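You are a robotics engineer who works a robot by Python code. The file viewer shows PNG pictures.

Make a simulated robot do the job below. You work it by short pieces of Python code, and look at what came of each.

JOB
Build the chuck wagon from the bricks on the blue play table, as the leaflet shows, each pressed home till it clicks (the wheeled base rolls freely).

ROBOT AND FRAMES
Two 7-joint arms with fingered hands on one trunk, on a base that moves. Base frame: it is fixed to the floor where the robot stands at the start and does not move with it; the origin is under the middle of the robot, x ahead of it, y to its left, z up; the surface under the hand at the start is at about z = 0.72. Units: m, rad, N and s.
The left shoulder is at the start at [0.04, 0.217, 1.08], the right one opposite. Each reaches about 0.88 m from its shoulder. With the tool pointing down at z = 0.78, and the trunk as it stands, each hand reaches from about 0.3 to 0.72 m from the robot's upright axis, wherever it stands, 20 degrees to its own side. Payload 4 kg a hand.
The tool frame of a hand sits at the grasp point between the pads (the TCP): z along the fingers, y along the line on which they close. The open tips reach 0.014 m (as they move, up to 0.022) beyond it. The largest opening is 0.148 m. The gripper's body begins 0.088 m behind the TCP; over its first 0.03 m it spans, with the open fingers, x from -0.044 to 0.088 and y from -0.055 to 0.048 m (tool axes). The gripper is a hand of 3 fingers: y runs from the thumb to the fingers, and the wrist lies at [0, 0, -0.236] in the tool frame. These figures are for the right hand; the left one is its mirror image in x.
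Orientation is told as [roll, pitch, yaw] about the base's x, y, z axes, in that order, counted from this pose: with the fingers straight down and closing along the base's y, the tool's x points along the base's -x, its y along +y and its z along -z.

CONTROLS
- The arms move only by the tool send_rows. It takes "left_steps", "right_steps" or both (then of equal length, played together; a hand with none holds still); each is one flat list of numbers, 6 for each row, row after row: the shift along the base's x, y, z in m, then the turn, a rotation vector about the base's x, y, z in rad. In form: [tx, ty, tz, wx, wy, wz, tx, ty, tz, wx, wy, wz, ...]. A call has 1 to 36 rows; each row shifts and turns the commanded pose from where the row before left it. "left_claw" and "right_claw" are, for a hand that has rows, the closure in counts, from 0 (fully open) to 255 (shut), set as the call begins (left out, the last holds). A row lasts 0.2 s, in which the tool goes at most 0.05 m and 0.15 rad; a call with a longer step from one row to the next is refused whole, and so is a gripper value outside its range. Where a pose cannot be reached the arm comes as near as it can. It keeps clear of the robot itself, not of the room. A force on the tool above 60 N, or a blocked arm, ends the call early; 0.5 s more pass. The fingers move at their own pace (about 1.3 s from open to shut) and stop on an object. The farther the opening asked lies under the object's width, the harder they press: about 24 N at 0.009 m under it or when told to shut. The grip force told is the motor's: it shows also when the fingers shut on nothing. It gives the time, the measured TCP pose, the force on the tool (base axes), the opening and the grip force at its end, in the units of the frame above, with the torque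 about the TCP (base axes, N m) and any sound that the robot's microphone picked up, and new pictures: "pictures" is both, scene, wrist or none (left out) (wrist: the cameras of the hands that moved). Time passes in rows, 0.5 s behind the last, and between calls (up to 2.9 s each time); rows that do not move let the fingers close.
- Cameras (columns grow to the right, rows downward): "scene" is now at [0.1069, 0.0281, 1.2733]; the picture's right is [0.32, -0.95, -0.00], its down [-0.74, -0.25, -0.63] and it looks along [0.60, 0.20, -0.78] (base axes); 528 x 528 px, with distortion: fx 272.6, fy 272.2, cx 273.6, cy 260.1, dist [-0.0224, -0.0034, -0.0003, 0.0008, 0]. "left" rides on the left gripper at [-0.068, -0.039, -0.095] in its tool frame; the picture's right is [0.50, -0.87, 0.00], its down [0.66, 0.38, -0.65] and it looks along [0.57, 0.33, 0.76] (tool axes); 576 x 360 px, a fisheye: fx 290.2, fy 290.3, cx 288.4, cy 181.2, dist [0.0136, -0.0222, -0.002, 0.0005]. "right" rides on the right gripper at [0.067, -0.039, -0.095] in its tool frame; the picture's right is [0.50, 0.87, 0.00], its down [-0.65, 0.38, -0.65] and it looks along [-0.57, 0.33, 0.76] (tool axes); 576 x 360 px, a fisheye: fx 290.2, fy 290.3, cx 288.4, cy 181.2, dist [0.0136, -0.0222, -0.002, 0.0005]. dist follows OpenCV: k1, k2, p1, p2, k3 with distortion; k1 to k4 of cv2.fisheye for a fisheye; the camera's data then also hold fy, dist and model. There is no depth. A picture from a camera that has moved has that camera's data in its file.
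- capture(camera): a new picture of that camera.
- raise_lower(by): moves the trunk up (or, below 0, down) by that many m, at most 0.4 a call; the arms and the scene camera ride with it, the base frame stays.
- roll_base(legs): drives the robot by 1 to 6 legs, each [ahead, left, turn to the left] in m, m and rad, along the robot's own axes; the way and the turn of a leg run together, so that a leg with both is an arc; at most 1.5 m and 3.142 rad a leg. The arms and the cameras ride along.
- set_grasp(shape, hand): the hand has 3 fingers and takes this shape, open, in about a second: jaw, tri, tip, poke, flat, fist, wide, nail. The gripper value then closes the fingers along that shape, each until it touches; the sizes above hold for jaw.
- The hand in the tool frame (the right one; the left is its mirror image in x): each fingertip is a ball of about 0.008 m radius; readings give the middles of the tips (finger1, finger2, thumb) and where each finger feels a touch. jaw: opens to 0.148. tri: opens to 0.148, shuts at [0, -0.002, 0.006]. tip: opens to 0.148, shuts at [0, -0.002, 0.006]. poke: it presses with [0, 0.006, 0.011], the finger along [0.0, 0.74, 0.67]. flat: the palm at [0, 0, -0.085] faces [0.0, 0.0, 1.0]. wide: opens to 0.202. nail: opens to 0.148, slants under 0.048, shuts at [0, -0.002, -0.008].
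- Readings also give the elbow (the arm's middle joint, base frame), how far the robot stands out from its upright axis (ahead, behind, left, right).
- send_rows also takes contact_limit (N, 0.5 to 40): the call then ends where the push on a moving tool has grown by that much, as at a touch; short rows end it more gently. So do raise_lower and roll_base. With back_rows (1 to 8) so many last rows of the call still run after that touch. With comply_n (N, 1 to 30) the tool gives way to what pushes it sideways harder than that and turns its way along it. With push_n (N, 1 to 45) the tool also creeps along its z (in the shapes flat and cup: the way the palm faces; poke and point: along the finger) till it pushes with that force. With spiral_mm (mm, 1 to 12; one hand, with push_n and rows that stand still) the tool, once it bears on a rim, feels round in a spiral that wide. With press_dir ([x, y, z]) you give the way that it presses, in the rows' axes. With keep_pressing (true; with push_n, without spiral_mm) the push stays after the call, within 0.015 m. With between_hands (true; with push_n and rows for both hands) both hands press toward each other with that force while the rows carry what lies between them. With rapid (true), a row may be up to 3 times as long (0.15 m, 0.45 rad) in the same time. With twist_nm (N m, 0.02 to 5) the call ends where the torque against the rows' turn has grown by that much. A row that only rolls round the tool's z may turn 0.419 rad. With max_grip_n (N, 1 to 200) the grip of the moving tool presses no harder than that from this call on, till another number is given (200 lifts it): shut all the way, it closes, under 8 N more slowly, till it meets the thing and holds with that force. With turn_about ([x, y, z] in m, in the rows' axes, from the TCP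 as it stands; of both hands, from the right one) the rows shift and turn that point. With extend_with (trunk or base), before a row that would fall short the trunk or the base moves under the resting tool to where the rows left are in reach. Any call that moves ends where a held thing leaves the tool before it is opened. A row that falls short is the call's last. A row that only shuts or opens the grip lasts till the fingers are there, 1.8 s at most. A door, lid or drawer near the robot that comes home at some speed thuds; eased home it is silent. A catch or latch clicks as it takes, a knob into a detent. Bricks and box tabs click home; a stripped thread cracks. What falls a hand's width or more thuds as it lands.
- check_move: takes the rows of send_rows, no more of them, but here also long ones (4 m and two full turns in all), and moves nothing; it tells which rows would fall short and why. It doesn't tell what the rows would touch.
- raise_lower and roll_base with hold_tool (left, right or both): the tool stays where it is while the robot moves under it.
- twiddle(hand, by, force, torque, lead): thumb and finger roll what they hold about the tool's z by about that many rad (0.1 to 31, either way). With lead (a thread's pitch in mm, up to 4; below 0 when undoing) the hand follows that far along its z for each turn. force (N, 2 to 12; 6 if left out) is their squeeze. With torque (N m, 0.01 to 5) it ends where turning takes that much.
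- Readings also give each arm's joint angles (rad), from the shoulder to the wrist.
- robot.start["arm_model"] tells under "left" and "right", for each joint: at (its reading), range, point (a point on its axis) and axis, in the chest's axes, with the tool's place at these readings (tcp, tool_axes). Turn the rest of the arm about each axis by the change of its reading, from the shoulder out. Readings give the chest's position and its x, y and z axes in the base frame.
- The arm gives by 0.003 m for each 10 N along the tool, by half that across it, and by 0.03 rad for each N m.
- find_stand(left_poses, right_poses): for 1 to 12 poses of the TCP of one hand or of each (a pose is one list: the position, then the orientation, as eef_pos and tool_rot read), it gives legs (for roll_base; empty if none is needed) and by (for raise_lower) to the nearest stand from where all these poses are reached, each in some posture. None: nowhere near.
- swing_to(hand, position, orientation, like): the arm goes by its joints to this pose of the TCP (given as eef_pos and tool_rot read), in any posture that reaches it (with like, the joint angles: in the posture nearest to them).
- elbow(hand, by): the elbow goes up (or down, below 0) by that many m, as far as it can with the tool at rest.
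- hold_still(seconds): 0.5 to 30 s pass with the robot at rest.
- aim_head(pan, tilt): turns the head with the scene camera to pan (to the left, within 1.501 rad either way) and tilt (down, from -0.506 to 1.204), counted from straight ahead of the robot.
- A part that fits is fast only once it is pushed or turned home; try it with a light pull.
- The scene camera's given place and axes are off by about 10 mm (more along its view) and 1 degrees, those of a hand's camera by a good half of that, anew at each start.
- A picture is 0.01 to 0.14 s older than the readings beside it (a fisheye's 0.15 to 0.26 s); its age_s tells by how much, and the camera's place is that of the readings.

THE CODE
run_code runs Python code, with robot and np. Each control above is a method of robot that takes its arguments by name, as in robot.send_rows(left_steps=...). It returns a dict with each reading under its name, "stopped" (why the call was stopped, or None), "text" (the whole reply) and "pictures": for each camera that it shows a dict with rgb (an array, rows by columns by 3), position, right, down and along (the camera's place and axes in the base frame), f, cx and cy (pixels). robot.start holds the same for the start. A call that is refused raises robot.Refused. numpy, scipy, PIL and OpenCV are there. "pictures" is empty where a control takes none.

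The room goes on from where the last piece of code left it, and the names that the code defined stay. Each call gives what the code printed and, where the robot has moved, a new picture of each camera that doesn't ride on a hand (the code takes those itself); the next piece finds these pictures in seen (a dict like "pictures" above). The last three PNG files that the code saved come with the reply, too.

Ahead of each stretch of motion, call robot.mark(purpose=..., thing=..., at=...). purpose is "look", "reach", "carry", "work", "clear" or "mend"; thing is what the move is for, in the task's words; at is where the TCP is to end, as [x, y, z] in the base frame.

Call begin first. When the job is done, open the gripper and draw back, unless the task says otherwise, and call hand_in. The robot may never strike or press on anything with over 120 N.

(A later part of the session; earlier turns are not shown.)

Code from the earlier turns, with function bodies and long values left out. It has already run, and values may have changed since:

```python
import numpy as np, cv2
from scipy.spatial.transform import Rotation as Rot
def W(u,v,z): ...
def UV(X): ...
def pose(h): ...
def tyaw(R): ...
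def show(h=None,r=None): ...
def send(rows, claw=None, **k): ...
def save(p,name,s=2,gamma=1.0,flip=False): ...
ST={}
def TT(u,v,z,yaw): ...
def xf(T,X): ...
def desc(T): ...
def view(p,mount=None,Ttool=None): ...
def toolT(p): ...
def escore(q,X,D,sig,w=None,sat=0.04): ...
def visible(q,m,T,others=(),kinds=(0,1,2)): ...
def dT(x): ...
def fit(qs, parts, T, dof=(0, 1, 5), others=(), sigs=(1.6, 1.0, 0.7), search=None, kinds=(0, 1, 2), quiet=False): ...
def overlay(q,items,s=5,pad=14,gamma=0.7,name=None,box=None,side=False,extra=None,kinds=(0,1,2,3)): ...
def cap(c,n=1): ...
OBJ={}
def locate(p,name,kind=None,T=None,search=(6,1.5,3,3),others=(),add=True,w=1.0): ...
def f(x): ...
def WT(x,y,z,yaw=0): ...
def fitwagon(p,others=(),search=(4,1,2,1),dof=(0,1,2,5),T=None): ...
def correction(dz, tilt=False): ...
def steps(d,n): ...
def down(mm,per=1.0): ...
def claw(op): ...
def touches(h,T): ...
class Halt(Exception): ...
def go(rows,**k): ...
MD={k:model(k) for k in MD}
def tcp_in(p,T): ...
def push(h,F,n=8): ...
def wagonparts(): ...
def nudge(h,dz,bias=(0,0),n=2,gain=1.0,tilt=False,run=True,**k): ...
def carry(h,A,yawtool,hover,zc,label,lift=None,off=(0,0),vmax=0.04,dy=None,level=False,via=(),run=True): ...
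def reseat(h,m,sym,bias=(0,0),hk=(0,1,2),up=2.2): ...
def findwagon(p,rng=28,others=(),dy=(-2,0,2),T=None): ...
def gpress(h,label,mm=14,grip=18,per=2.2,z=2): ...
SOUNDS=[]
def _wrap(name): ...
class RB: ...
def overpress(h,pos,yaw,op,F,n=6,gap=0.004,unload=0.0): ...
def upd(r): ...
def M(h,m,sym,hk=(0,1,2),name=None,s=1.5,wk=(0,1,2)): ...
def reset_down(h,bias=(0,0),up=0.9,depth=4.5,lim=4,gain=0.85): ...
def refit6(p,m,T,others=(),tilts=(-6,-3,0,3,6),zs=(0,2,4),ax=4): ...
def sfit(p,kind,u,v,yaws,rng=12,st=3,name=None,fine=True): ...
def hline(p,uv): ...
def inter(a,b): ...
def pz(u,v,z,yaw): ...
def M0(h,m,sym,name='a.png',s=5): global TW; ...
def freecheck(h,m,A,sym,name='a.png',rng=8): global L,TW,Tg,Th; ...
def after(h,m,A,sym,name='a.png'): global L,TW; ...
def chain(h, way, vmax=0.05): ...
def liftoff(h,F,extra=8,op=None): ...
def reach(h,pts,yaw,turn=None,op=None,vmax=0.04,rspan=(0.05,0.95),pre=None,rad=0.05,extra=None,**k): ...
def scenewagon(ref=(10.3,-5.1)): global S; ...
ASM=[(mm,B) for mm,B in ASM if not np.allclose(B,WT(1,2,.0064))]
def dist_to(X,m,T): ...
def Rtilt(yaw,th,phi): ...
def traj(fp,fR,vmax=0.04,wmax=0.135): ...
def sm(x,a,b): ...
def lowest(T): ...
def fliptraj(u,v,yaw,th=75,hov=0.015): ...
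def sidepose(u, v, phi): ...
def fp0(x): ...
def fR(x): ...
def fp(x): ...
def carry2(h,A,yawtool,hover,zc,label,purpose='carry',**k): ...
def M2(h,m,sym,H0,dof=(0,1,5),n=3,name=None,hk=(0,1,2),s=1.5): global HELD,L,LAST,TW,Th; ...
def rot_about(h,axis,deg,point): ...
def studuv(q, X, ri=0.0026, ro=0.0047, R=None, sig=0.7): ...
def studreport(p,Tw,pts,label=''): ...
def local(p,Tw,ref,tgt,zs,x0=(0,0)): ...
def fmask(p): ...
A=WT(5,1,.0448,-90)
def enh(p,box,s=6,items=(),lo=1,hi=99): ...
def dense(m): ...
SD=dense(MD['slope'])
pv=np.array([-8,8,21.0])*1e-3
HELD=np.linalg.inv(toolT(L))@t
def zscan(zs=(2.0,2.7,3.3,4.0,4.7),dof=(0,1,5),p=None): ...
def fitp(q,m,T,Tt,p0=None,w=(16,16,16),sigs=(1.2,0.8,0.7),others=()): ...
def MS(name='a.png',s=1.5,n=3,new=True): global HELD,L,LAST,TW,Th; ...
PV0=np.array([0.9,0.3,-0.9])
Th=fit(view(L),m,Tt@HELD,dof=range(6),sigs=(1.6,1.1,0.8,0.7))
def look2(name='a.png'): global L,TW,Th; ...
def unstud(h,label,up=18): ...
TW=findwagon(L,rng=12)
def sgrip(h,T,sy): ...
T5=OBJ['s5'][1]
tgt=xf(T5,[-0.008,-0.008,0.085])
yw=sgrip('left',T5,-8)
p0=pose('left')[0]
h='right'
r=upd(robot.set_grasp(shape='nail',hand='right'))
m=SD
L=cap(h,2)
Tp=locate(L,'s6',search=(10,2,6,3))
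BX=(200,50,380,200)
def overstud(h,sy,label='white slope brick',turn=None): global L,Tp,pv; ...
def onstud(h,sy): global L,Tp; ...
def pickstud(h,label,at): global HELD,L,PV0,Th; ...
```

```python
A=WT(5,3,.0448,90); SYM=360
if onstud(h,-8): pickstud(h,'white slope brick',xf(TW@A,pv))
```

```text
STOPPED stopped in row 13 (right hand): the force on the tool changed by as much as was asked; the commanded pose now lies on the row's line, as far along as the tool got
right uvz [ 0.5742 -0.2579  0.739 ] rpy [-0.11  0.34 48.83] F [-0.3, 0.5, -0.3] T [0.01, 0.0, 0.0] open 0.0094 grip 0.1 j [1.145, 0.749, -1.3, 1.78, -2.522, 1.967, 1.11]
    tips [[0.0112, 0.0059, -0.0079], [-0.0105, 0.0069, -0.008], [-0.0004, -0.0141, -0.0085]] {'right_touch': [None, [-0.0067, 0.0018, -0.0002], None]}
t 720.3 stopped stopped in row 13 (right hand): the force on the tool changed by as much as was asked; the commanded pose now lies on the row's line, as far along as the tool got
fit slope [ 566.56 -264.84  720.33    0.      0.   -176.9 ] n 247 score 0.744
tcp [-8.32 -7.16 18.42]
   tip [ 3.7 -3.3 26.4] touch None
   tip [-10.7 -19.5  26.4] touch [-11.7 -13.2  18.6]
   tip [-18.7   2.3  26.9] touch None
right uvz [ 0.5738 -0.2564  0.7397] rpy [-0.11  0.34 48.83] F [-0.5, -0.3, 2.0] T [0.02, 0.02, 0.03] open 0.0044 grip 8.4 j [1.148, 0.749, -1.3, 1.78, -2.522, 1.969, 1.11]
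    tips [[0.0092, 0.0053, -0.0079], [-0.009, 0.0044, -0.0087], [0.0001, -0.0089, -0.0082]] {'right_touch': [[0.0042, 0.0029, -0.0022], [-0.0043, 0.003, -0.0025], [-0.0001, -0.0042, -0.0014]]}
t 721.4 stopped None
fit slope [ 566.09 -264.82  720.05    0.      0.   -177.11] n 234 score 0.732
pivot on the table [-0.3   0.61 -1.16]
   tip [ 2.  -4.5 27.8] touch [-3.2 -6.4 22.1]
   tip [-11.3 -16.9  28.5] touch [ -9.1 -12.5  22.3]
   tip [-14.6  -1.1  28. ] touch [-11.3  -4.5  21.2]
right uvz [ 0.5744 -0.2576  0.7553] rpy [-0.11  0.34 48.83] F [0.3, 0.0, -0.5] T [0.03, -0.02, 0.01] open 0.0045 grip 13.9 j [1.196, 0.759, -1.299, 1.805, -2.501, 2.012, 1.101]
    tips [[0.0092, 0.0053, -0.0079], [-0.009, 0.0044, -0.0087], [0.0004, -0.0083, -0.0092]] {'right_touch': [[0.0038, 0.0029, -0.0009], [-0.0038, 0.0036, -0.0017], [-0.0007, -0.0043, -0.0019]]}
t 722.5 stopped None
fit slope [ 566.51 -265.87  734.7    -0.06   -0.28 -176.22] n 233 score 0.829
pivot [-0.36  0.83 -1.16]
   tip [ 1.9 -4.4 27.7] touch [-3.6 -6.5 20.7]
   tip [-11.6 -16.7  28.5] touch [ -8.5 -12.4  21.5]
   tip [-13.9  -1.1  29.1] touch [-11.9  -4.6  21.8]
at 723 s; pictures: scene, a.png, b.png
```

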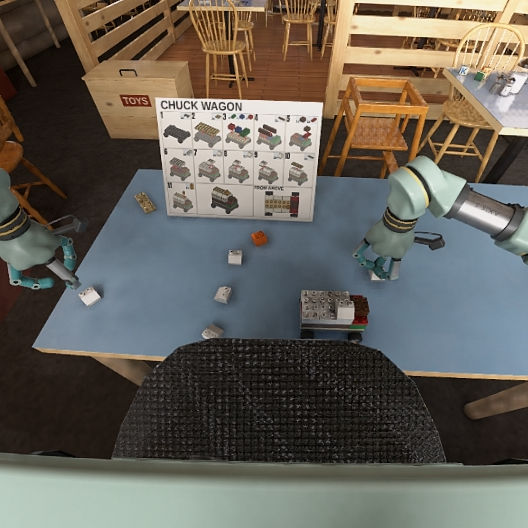

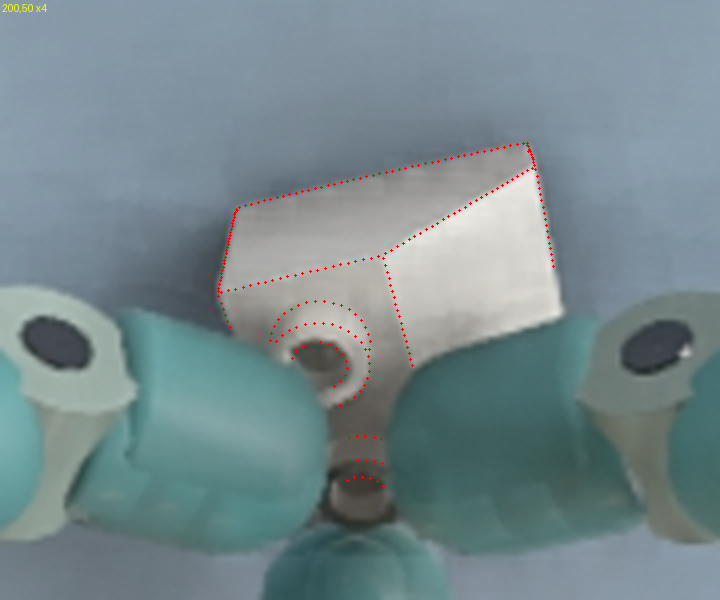

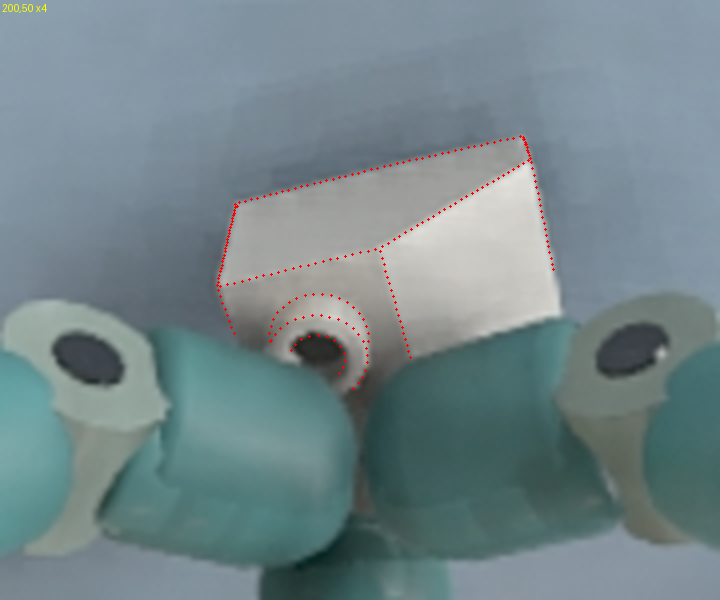

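```python
TW=TT(0.4465,-0.1485,0.7515,-87.8)
carry(h,A,227,0.013,0.824,'white slope brick',off=(-4,5),level=True,vmax=0.036,dy=179)
L=cap(h,3); Th=fitp(view(L),m,toolT(L)@HELD,toolT(L),sigs=(1.6,1.1,0.8,0.7)); HELD=np.linalg.inv(toolT(L))@Th
TW=findwagon(L,rng=8,others=[(m,Th)]); MS(new=False)
```

```text
tool yaw 48.85415316958812 -> 227.2695688287535 28 rows; tilt [-0.   0.3  0. ]
{'right': 'every row is in reach'}
right uvz [ 0.4591 -0.1663  0.8302] rpy [  -0.17   -0.23 -132.74] F [-0.1, -0.5, 0.1] T [0.0, -0.01, 0.02] open 0.0045 grip 14.2 j [1.653, 0.634, -1.716, 2.239, -2.115, 1.749, -1.281]
    tips [[0.0092, 0.0053, -0.0079], [-0.009, 0.0044, -0.0087], [0.0004, -0.0083, -0.0092]] {'right_touch': [[0.0041, 0.0024, -0.0017], [-0.0038, 0.0035, -0.0018], [0.0001, -0.0046, -0.0022]]}
t 728.5 stopped None
slope score 0.811 n 236
fit base [ 446.06 -147.32  750.83    0.      0.    -87.62] n 726 score 0.754
slope score 0.810 n 235
fit base [ 446.06 -147.31  750.83    0.      0.    -87.61] n 726 score 0.754
OFF mm [-3.75  5.09 14.57] deg [ 0.02 -0.03 -0.58] | pivot [-0.41  0.8  -1.21]
at 729 s; pictures: scene, a.png
```

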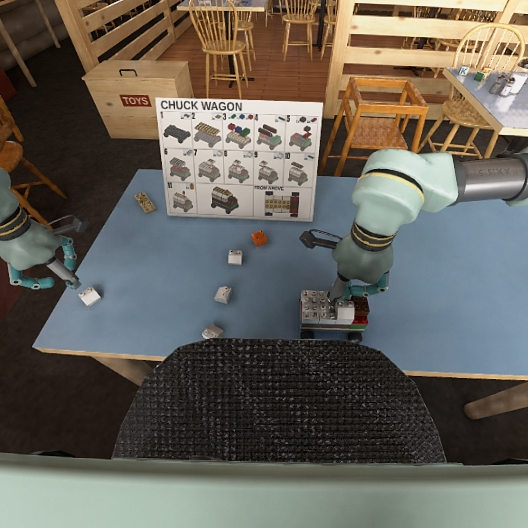

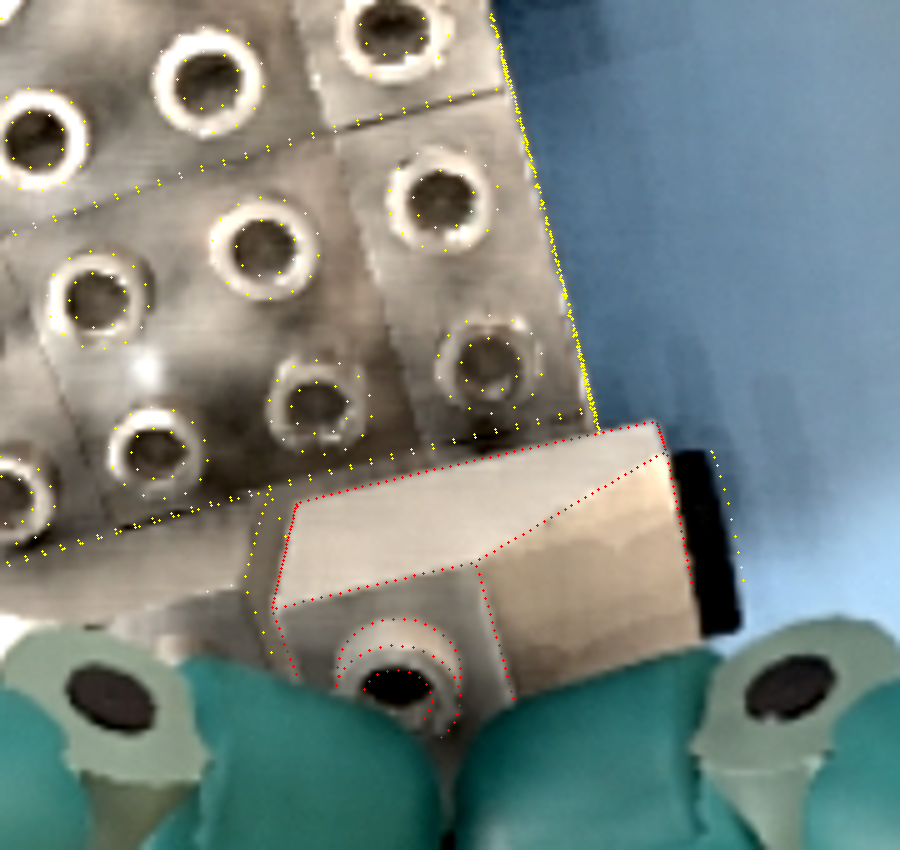

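```python
nudge(h,0.0062,bias=(-0.4,0.9),n=3,tilt=False); MS()
```

```text
slope score 0.761 n 234
fit base [ 446.31 -148.05  751.41    0.      0.    -88.12] n 482 score 0.721
OFF mm [-1.42  1.59  5.79] deg [-0.31  0.45  0.74] | pivot [-0.4   0.82 -1.21]
at 730 s; pictures: scene, a.png
```

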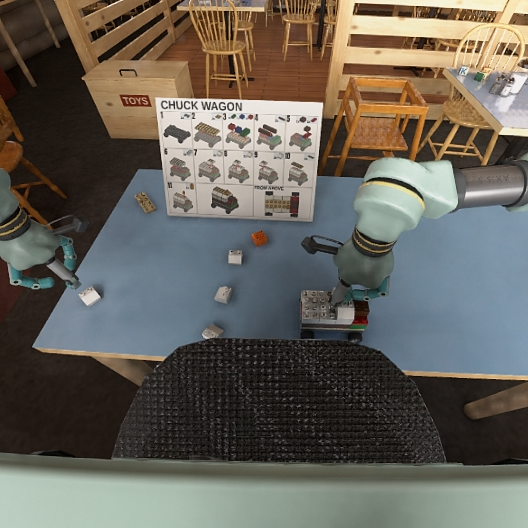

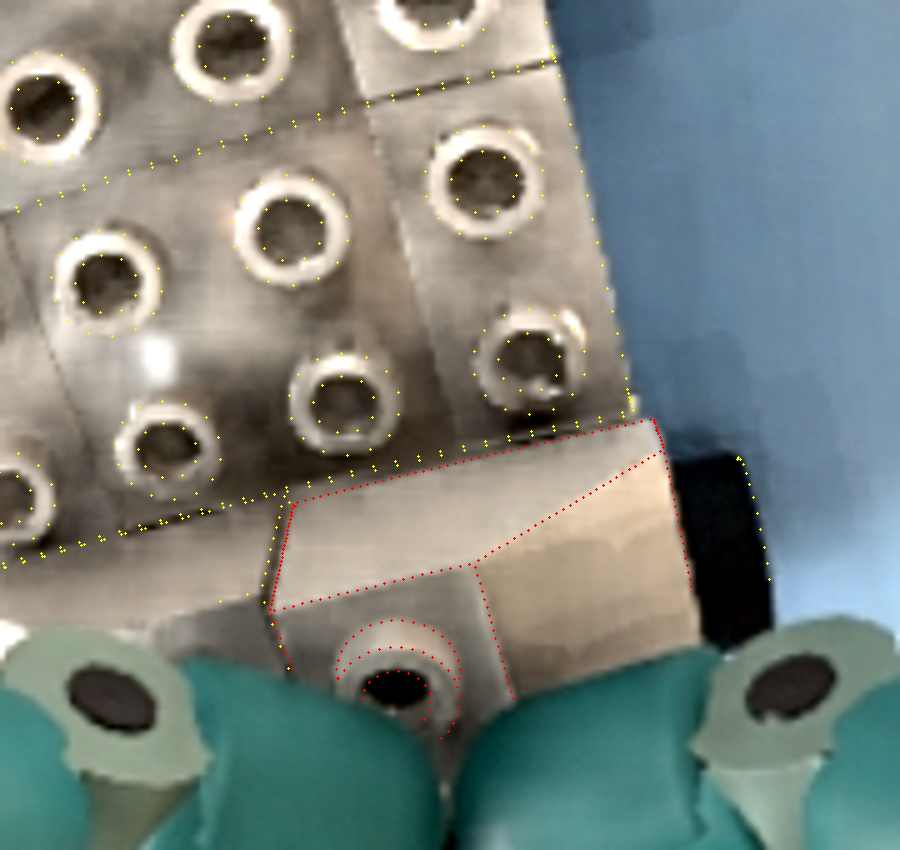

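```python
nudge(h,0.0056,bias=(0,0.1),n=1); MS()
```

```text
slope score 0.727 n 236
fit base [ 445.66 -149.03  752.01    0.      0.    -88.15] n 474 score 0.717
OFF mm [-0.85  0.66  4.61] deg [-0.09  0.39  0.49] | pivot [-0.39  0.87 -1.19]
at 730 s; pictures: scene, a.png
```

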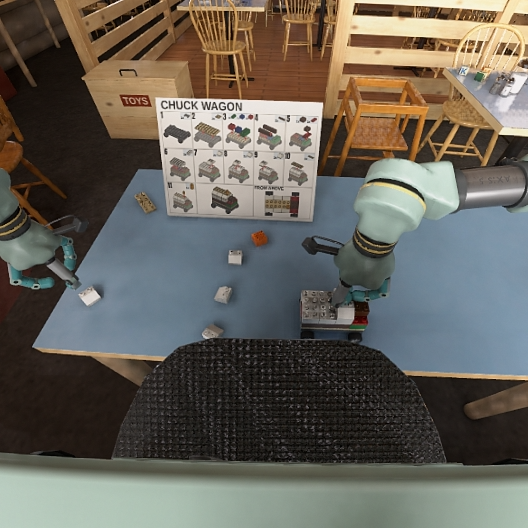

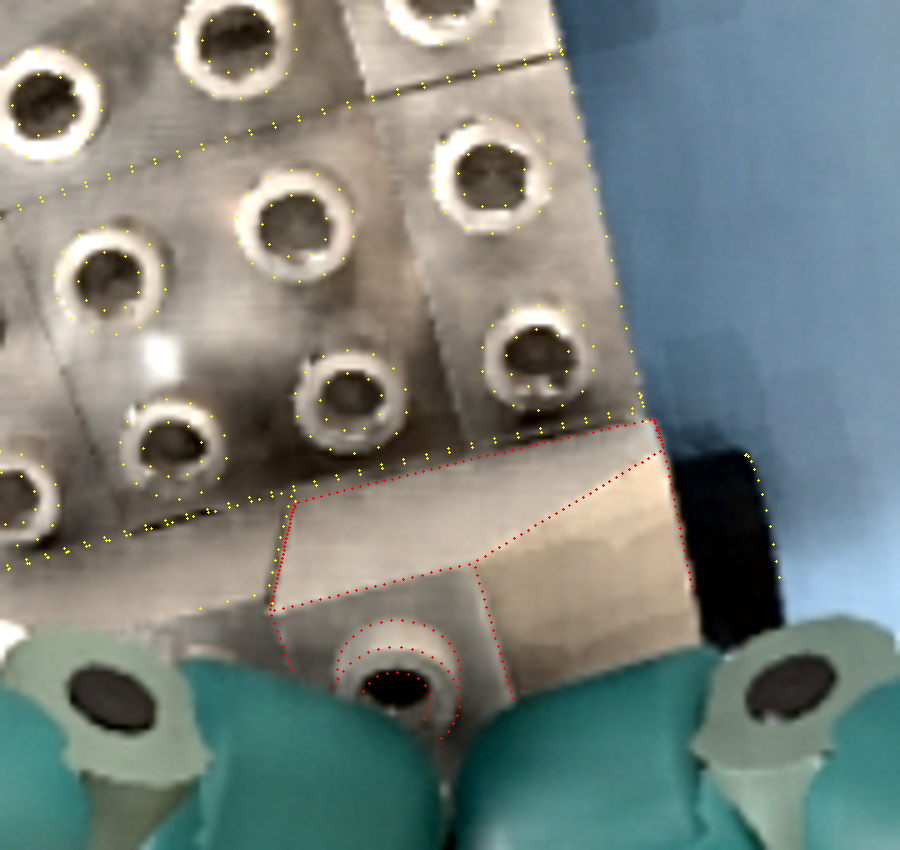

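```python
c=correction(0.0052); c[:2]*=0.8
go({h:np.r_[[c]]}); MS()
```

```text
slope score 0.706 n 235
fit base [ 446.39 -147.59  751.92    0.      0.    -88.36] n 468 score 0.733
OFF mm [0.04 0.01 4.56] deg [0.31 0.22 0.89] | pivot [-0.34  0.98 -1.16]
at 731 s; pictures: scene, a.png
```

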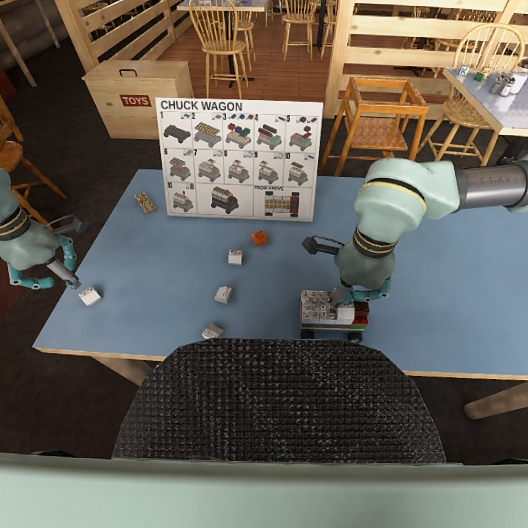

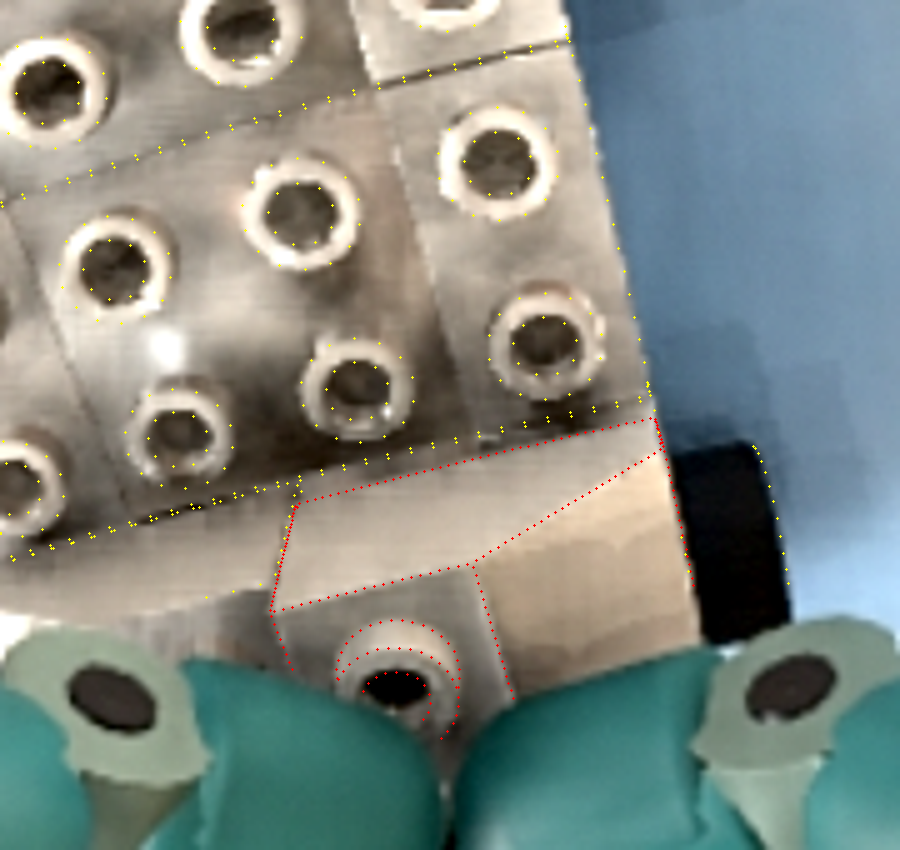

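```python
r=send({h:np.r_[[[0,0,-0.0005,0,0,np.radians(-0.5)]],down(5,0.75)]},contact_limit=3.5); show(h,r); MS(); touches(h,HELD)
```

```text
STOPPED stopped in row 7 (right hand): the force on the tool changed by as much as was asked; the commanded pose now lies on the row's line, as far along as the tool got
right uvz [ 0.4532 -0.1712  0.819 ] rpy [  -0.17   -0.52 -133.78] F [0.5, 0.2, 0.9] T [0.01, 0.02, -0.02] open 0.0044 grip 14.0 j [1.632, 0.648, -1.73, 2.262, -2.142, 1.74, -1.25]
    tips [[0.0092, 0.0053, -0.0079], [-0.009, 0.0044, -0.0087], [0.0004, -0.0083, -0.0092]] {'right_touch': [[0.0041, 0.0034, -0.0016], [-0.0039, 0.0026, -0.0021], [-0.0006, -0.0049, -0.0025]]}
t 732.8 stopped stopped in row 7 (right hand): the force on the tool changed by as much as was asked; the commanded pose now lies on the row's line, as far along as the tool got
slope score 0.791 n 254
fit base [ 446.21 -147.52  751.53    0.      0.    -87.83] n 474 score 0.731
OFF mm [ 0.49 -0.18  3.18] deg [ 2.1   1.79 -0.32] | pivot [-0.36  0.94 -1.15]
   tip [ 2.2 -4.2 27.2] touch [-3.1 -6.6 21.2]
   tip [-11.4 -16.2  29. ] touch [ -9.3 -11.6  22.1]
   tip [-13.5  -0.6  29.1] touch [-12.2  -3.9  22.4]
at 733 s; pictures: scene, a.png
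```

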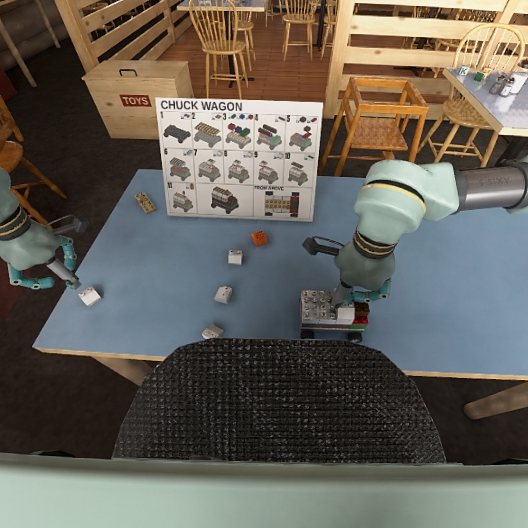

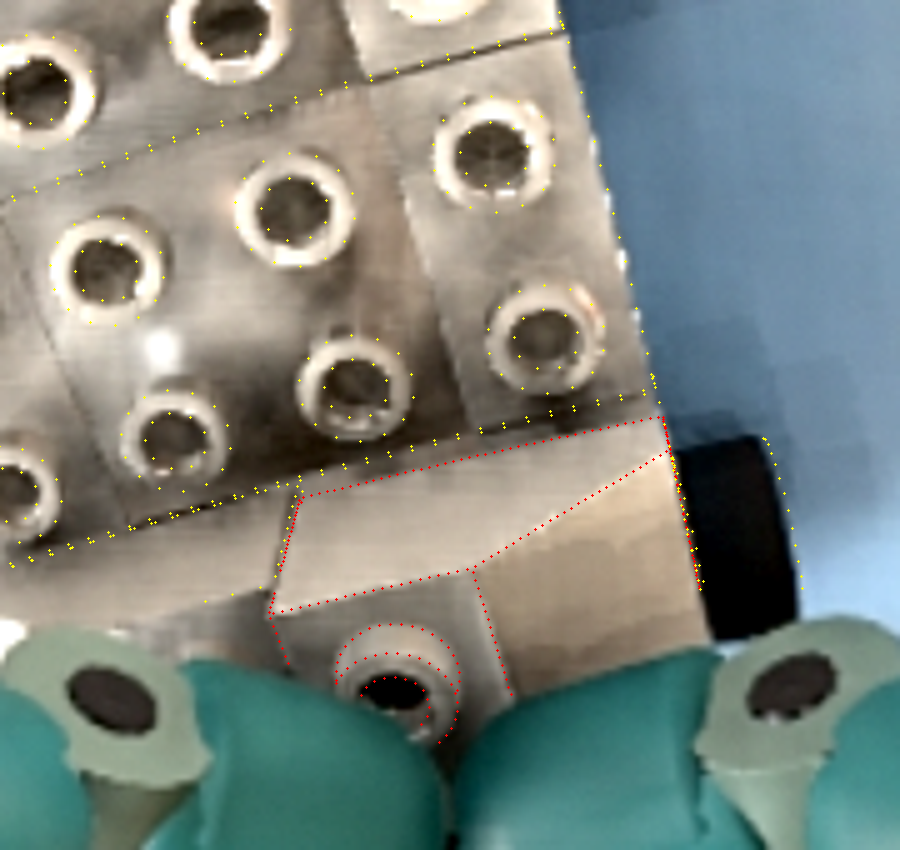

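```python
robot.mark(purpose='work',thing='white slope brick',at=(pose(h)[0]-[0,0,0.005]).tolist())
r=push(h,42,8); look2()
```

```text
right uvz [ 0.4538 -0.1704  0.8157] rpy [  -0.29    0.46 -133.89] F [-2.7, -1.5, 40.2] T [0.14, 0.16, 0.1] open 0.0084 grip 14.0 j [1.616, 0.653, -1.733, 2.257, -2.157, 1.721, -1.244]
    tips [[0.0102, 0.0056, -0.0095], [-0.0091, 0.0062, -0.0097], [-0.0003, -0.009, -0.011]] {'right_touch': [[0.005, 0.0031, -0.0024], [-0.0038, 0.004, -0.004], [0.0015, -0.0088, -0.0042]]}
t 734.5 stopped None
HEARD None
fit base [ 446.47 -145.13  751.77    0.      0.    -88.03] n 470 score 0.705
fit slope [ 463.08 -160.61  798.47    6.55   -0.27    1.28] n 221 score 0.791
off [0.05 0.07 1.9 ] [ 0.31  6.54 -0.67]
   tip [ 2.4 -3.  26.1] touch [-3.1 -5.6 19.3]
   tip [-10.9 -16.9  27.9] touch [ -8.7 -12.2  21.6]
   tip [-15.3   0.1  27.4] touch [-14.    0.5  20.5]
at 735 s; pictures: scene, a.png
```

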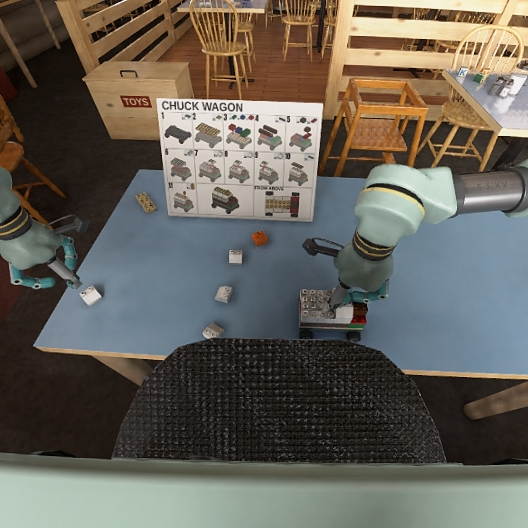

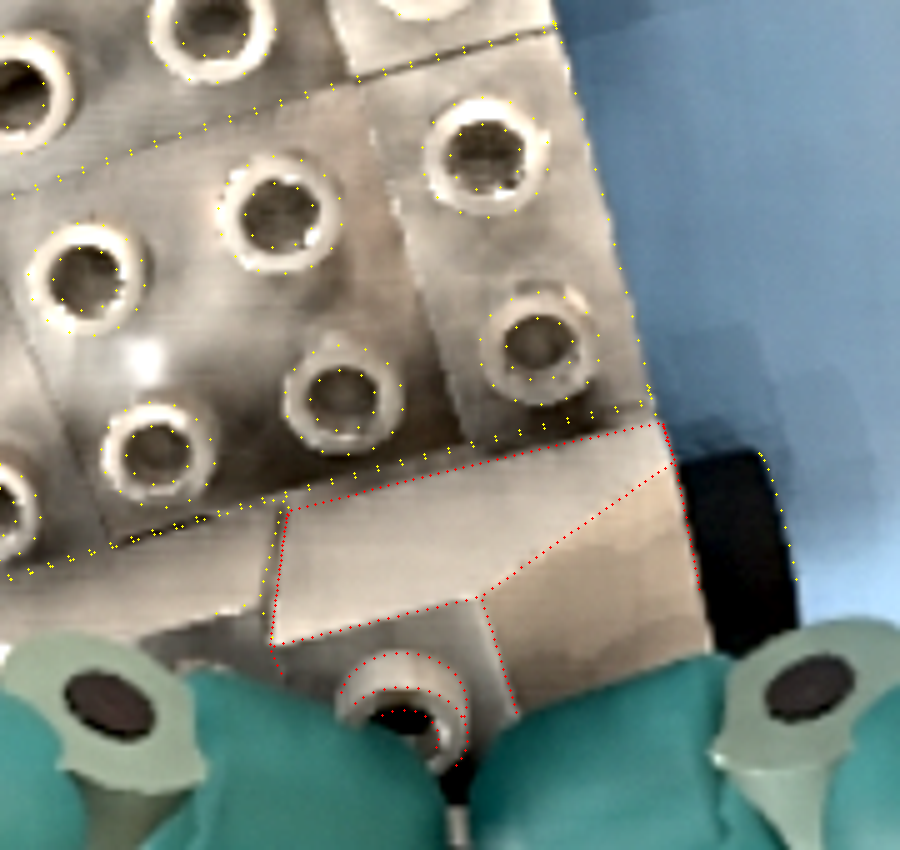

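```python
ax=TW[:3,1]
rows=steps(np.r_[0,0,-0.003,ax*np.radians(-5)],4)
r=send({h:np.r_[rows,np.zeros((2,6))]}); show(h,r); print('HEARD',r.get('heard')); look2()
```

```text
right uvz [ 0.4528 -0.1691  0.8144] rpy [   2.58   -2.23 -133.83] F [-4.4, -1.2, 51.0] T [0.51, 0.44, 0.12] open 0.0084 grip 13.9 j [1.639, 0.595, -1.763, 2.236, -2.166, 1.773, -1.236]
    tips [[0.0102, 0.0056, -0.0095], [-0.0094, 0.0065, -0.0093], [-0.0007, -0.0081, -0.011]] {'right_touch': [[0.0071, 0.0032, -0.003], [-0.0035, 0.0043, -0.0038], [0.0013, -0.0124, -0.0054]]}
t 736.1 stopped None
HEARD None
fit base [ 445.56 -143.93  751.35    0.      0.    -88.34] n 463 score 0.719
fit slope [ 462.23 -159.46  798.07    6.27   -0.55    1.29] n 220 score 0.761
off [0.   0.22 1.92] [ 0.57  6.26 -0.34]
   tip [ 2.1 -2.2 26.1] touch [-1.8 -3.8 19.8]
   tip [-11.1 -16.5  28.4] touch [ -8.6 -11.8  22. ]
   tip [-15.3   0.   27.3] touch [-17.    3.5  21.1]
at 736 s; pictures: scene, a.png
```

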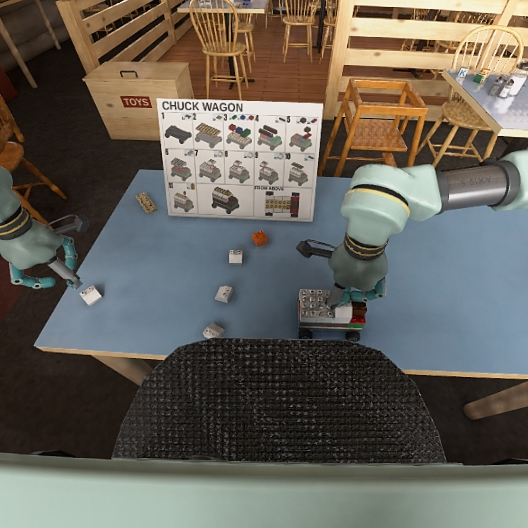

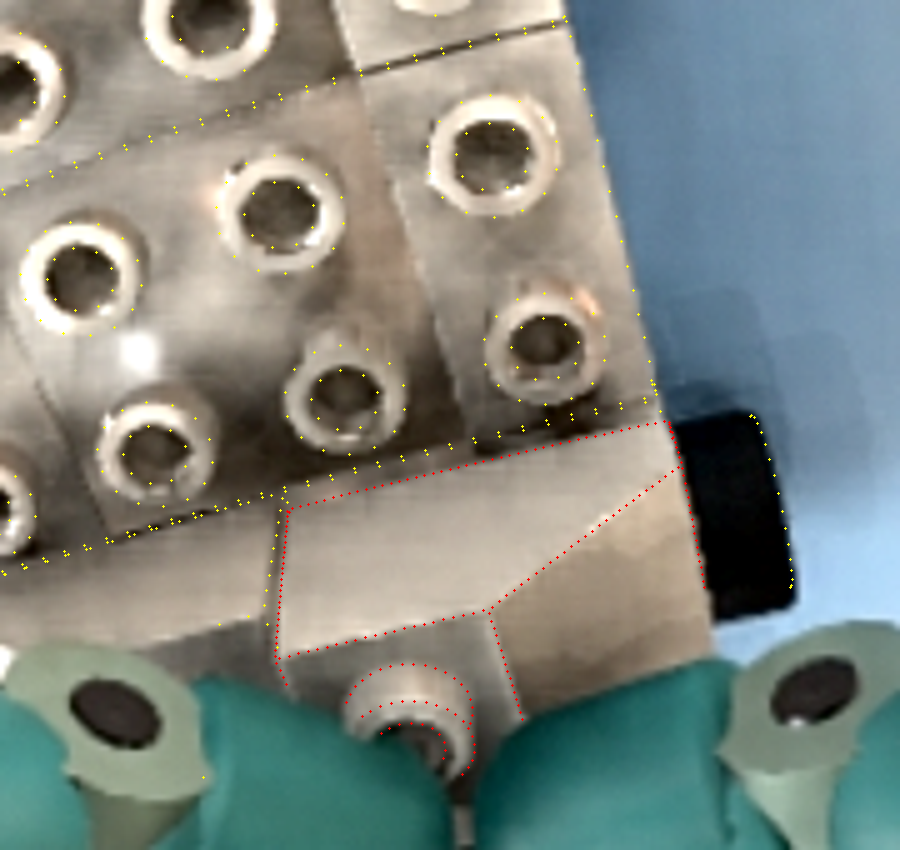

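```python
r=send({h:steps(np.r_[0,0,0.012,ax*np.radians(5)],3)}); show(h,r)
r=send({h:np.zeros((5,6))},push_n=2); show(h,r); look2('b.png')
```

```text
right uvz [ 0.4527 -0.1719  0.8151] rpy [   0.      0.06 -133.72] F [-1.7, -0.6, 22.4] T [0.06, 0.05, 0.04] open 0.0079 grip 14.2 j [1.623, 0.648, -1.737, 2.262, -2.157, 1.73, -1.243]
    tips [[0.0093, 0.0064, -0.0102], [-0.0094, 0.0065, -0.0093], [-0.0004, -0.0096, -0.0109]] {'right_touch': [[0.0041, 0.0043, -0.0033], [-0.0034, 0.004, -0.0037], [0.0014, -0.0058, -0.0041]]}
t 737.0 stopped None
right uvz [ 0.4542 -0.1734  0.8171] rpy [   0.11   -0.11 -133.78] F [-0.1, -0.5, 2.5] T [-0.02, 0.0, 0.0] open 0.0042 grip 13.9 j [1.63, 0.648, -1.737, 2.265, -2.152, 1.735, -1.241]
    tips [[0.0086, 0.0053, -0.0079], [-0.0089, 0.006, -0.0078], [-0.0004, -0.0089, -0.0085]] {'right_touch': [[0.0045, 0.0038, -0.003], [-0.004, 0.004, -0.0017], [-0.0006, -0.003, -0.0021]]}
t 738.3 stopped None
fit base [ 446.32 -147.96  752.43    0.      0.    -88.01] n 421 score 0.745
fit slope [ 462.77 -163.59  798.63    6.32   -0.25    0.89] n 227 score 0.724
off [ 0.19 -0.1   1.39] [ 0.31  6.32 -1.08]
   tip [ 1.1 -3.5 27.1] touch [-2.9 -5.9 22.5]
   tip [-10.7 -16.4  28.5] touch [ -8.7 -12.2  21.9]
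   tip [-15.3   0.1  27.4] touch [-11.3  -4.9  21.5]
at 738 s; pictures: scene, b.png
```

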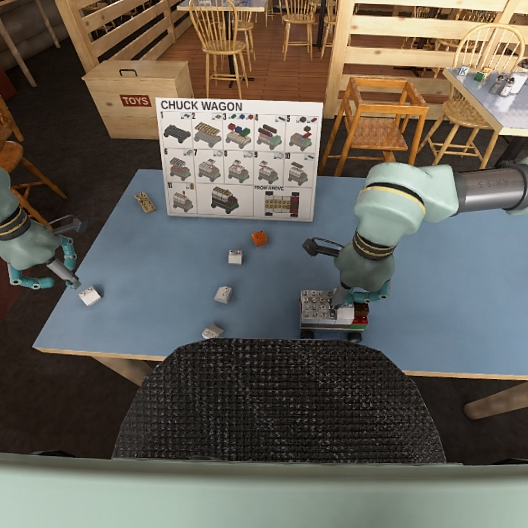

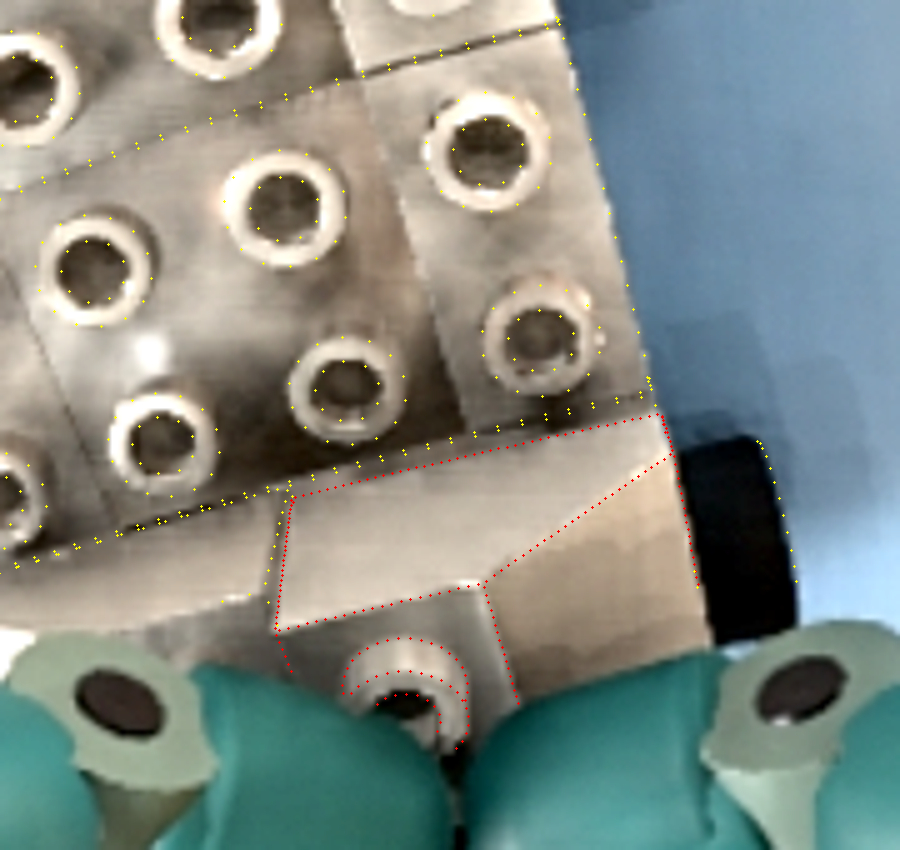

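```python
def otherstud(h,F=30,n=6):
    # from the light grip on one stud to a push with shut nails on top of the other
    Tt=toolT(L); top=xf(Th,[-0.0074,-pv[1]*0.95,0.0232]); robot.mark(purpose='work',thing='white slope brick',at=top.tolist())
    F0=ST[h+'_wrist_force'][2]
    r=go({h:np.r_[[[0,0,(0.35*max(F0,0)+0.5)*1e-3,0,0,0]],down(-(top[2]+0.003-Tt[2,3])*1000,3.5)]},claw={h:claw(0.009)},max_grip_n=14); show(h,r)
    if any(t is not None for t in (ST.get(h+'_touch') or [])): raise Halt('touch')
    look2(None); Tt=toolT(L); top=xf(Th,[-0.0074,-pv[1]*0.95,0.0232]); d=np.r_[top+[0,0,0.0025]-Tt[:3,3],0,0,0]; print('step',d[:3]*1000)
    r=go({h:steps(d,3)},claw={h:255},max_grip_n=14); show(h,r)
    look2(None); print('tcp',tcp_in(L,Th).round(2))
_l2=look2
def look2(name='a.png'):
    global L,TW,Th
    L=cap(h,3); Tt=toolT(L); E=np.linalg.inv(TW)@Th; TW=fitwagon(L,others=[(m,Th)],search=(4,1,1,1))
    c=[fit(view(L),m,t,dof=range(6),search=(1,1,1,1),sigs=(1.4,1.0,0.7),quiet=True) for t in (TW@E,TW@A@dT([0,0,0.5,0,0,0]))]; q=view(L)
    def sc(t): ok=visible(q,m,t,[]); return escore(q,xf(t,m['X'][ok]),m['D'][ok]@t[:3,:3].T,0.7)/max(1,ok.sum())
    Th=max(c,key=sc); E=np.linalg.inv(TW)@Th
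    print('off',((E[:3,3]-A[:3,3])*1000).round(2),np.degrees(Rot.from_matrix(E[:3,:3]@A[:3,:3].T).as_rotvec()).round(2),'score %.2f'%sc(Th)); touches(h,np.linalg.inv(Tt)@Th)
    enh(L,(200,0,380,170),5,[(m,Th)]+wagonparts()).save(name or 'a.png')
otherstud(h)
```

```text
right uvz [ 0.4528 -0.1729  0.8255] rpy [  -0.23   -0.06 -133.89] F [0.5, 0.2, -0.4] T [-0.01, 0.04, 0.01] open 0.009 grip 0.0 j [1.644, 0.658, -1.724, 2.269, -2.131, 1.74, -1.25]
    tips [[0.0111, 0.0062, -0.0082], [-0.011, 0.0072, -0.0079], [-0.0002, -0.0126, -0.0079]] {}
t 739.6 stopped None
fit base [ 445.85 -147.34  752.33    0.      0.    -88.14] n 476 score 0.715
off [0.02 0.36 2.12] [0.44 5.86 0.47] score 0.73
step [-2.5005 14.5905  0.577 ]
right uvz [ 0.4548 -0.1577  0.8267] rpy [  -0.23   -0.06 -133.89] F [-0.6, 0.7, 0.3] T [0.03, 0.02, -0.04] open 0.0001 grip 13.6 j [1.642, 0.611, -1.714, 2.248, -2.128, 1.745, -1.225]
    tips [[0.0062, 0.0041, -0.0086], [-0.0049, 0.0039, -0.009], [-0.0001, -0.0051, -0.008]] {}
t 740.8 stopped None
fit base [ 446.76 -146.72  751.34    0.      0.    -87.82] n 533 score 0.715
off [-0.04  0.21  2.92] [0.54 5.11 0.33] score 0.81
tcp [-7.57  7.62 26.58]
at 741 s; pictures: scene, a.png
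```

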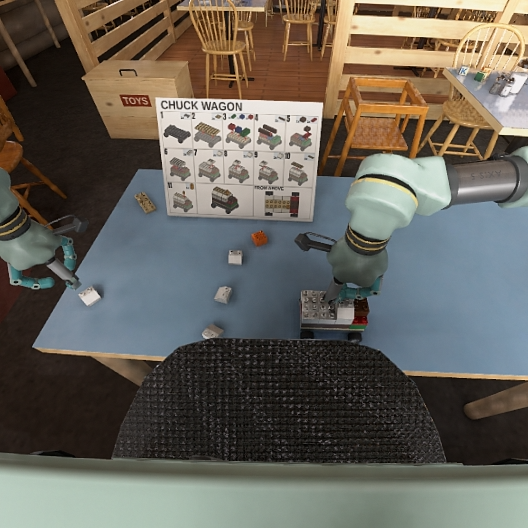

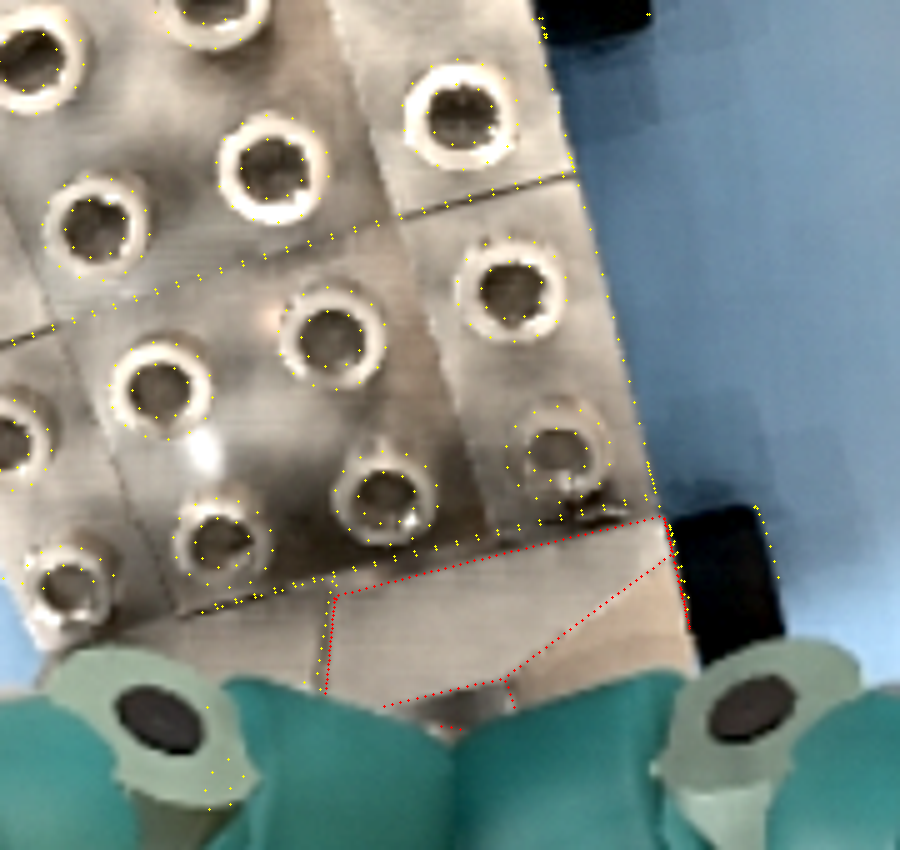

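```python
r=push(h,30,7); look2()
```

```text
## heard click
right uvz [ 0.4546 -0.1558  0.8181] rpy [  -0.17    0.34 -133.89] F [-3.0, -0.7, 29.0] T [-0.03, 0.07, -0.03] open 0.0001 grip 14.1 j [1.621, 0.607, -1.726, 2.239, -2.15, 1.728, -1.222]
    tips [[0.0063, 0.0027, -0.0096], [-0.0057, 0.0036, -0.0083], [0.0002, -0.006, -0.0099]] {'right_touch': [None, [-0.002, 0.0013, -0.005], [-0.0001, -0.0019, -0.0063]], 'heard': 'click'}
t 742.4 stopped None
HEARD click
fit base [ 445.99 -147.19  751.73    0.      0.    -88.17] n 505 score 0.699
off [-1.02  0.23  2.09] [-1.   -0.08  0.24] score 0.65
   tip [-1.2  8.6 28.8] touch None
   tip [-9.2 -0.4 27.3] touch [-8.   3.9 24. ]
   tip [-11.6  10.6  28.9] touch [-8.9  7.5 25.4]
at 742 s; pictures: scene, a.png
```

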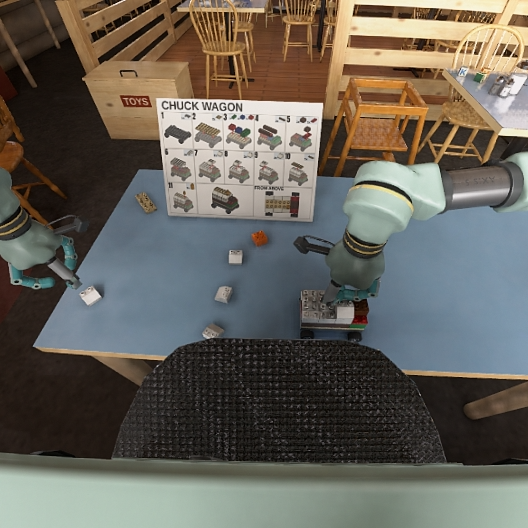

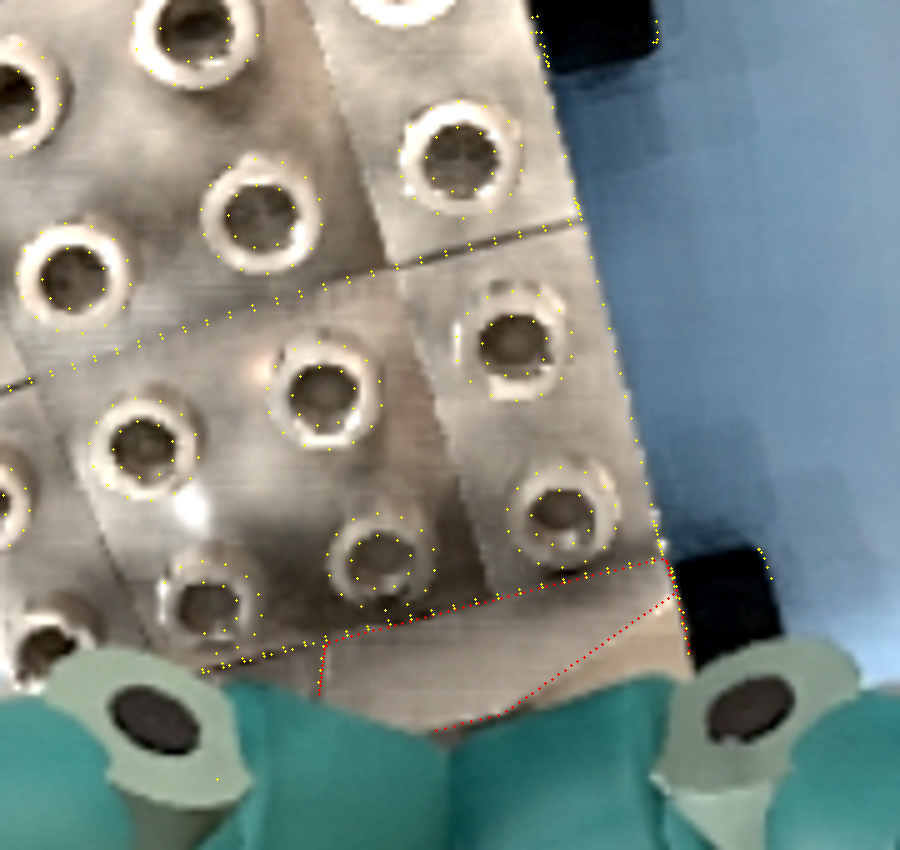

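```python
ASM.append((MD['slope'],A))
def offtop(h,label,up=16):
    robot.mark(purpose='clear',thing=label,at=(pose(h)[0]+[0,0,0.025]).tolist())
    r=send({h:np.zeros((5,6))},push_n=2); show(h,r)
    r=send({h:np.r_[down(-6,2),down(-(up-6),6)]}); show(h,r)
    if any(t is not None for t in (ST.get(h+'_touch') or [])) or r['stopped']: raise Halt('touch')
offtop(h,'white slope brick',20)
L=cap(h,2); TW=findwagon(L,rng=12); overlay(view(L),wagonparts(),s=3,name='a.png'); print(SOUNDS[-2:])
```

```text
right uvz [ 0.4549 -0.1571  0.8197] rpy [  -0.23    0.   -133.89] F [-0.3, 0.4, 1.8] T [0.01, 0.01, -0.02] open 0.0001 grip 13.5 j [1.628, 0.607, -1.724, 2.244, -2.143, 1.735, -1.22]
    tips [[0.006, 0.0026, -0.0093], [-0.006, 0.0039, -0.008], [0.0001, -0.0062, -0.0085]] {}
t 743.7 stopped None
right uvz [ 0.4551 -0.1574  0.839 ] rpy [  -0.23    0.   -133.78] F [-0.2, 0.0, -0.1] T [0.0, 0.0, -0.04] open 0.0001 grip 14.4 j [1.667, 0.611, -1.7, 2.248, -2.098, 1.758, -1.234]
    tips [[0.0059, 0.0044, -0.0078], [-0.006, 0.0039, -0.008], [0.0001, -0.0062, -0.0085]] {}
t 745.5 stopped None
fit base [ 446.36 -148.6   752.92    0.      0.    -87.96] n 659 score 0.769
[(703.2, 'click'), (742.4, 'click')]
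at 746 s; pictures: scene, a.png
```

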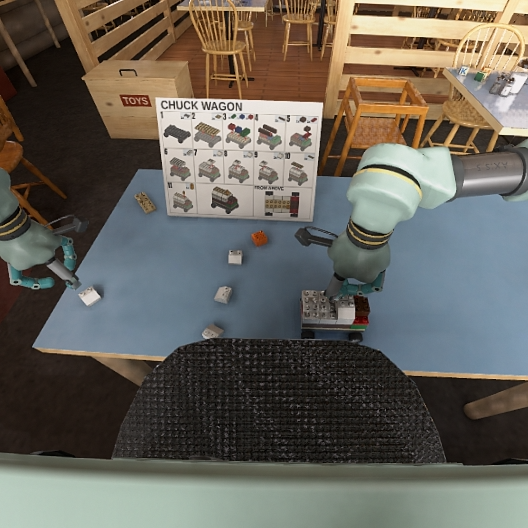

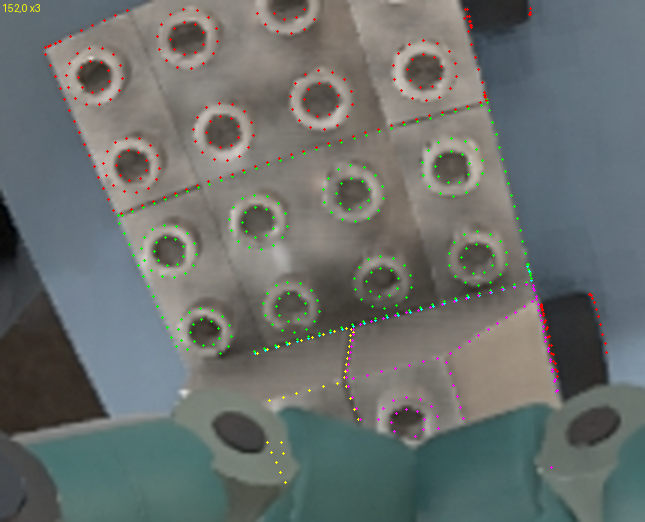

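```python
robot.mark(purpose='clear',thing='white slope brick',at=W(0.63,-0.37,0.85).tolist())
p0=pose('right')[0]
r=reach('right',[p0+[0,0,0.015],W(0.55,-0.27,0.86),W(0.63,-0.37,0.85)],230,op=0.04)
h='left'; OBJ['s5']=(SD,OBJ['s5'][1]); m=SD; L=cap(h,2); Tp=locate(L,'s5',search=(10,2,6,3)); overlay(view(L),[(m,Tp)],s=4,name='b.png',pad=30)
print(desc(Tp))
```

```text
turn 4 rows 9
{'right': 'every row is in reach'}
right uvz [ 0.6302 -0.3705  0.8491] rpy [  -0.11    0.06 -130.34] F [-0.7, 0.4, 0.2] T [0.02, -0.02, -0.03] open 0.0387 grip 0.0 j [1.777, 0.888, -1.874, 1.539, -1.96, 1.716, -2.288]
    tips [[0.0237, 0.014, -0.0084], [-0.0251, 0.0133, -0.0078], [0.0, -0.0279, -0.0069]] {}
t 747.9 stopped None
302 s5 [ 462.75  394.51  719.61    0.      0.   -129.  ] (np.float64(0.9), 526)
[ 462.75  394.51  719.61    0.      0.   -129.  ]
at 748 s; pictures: scene, b.png
```

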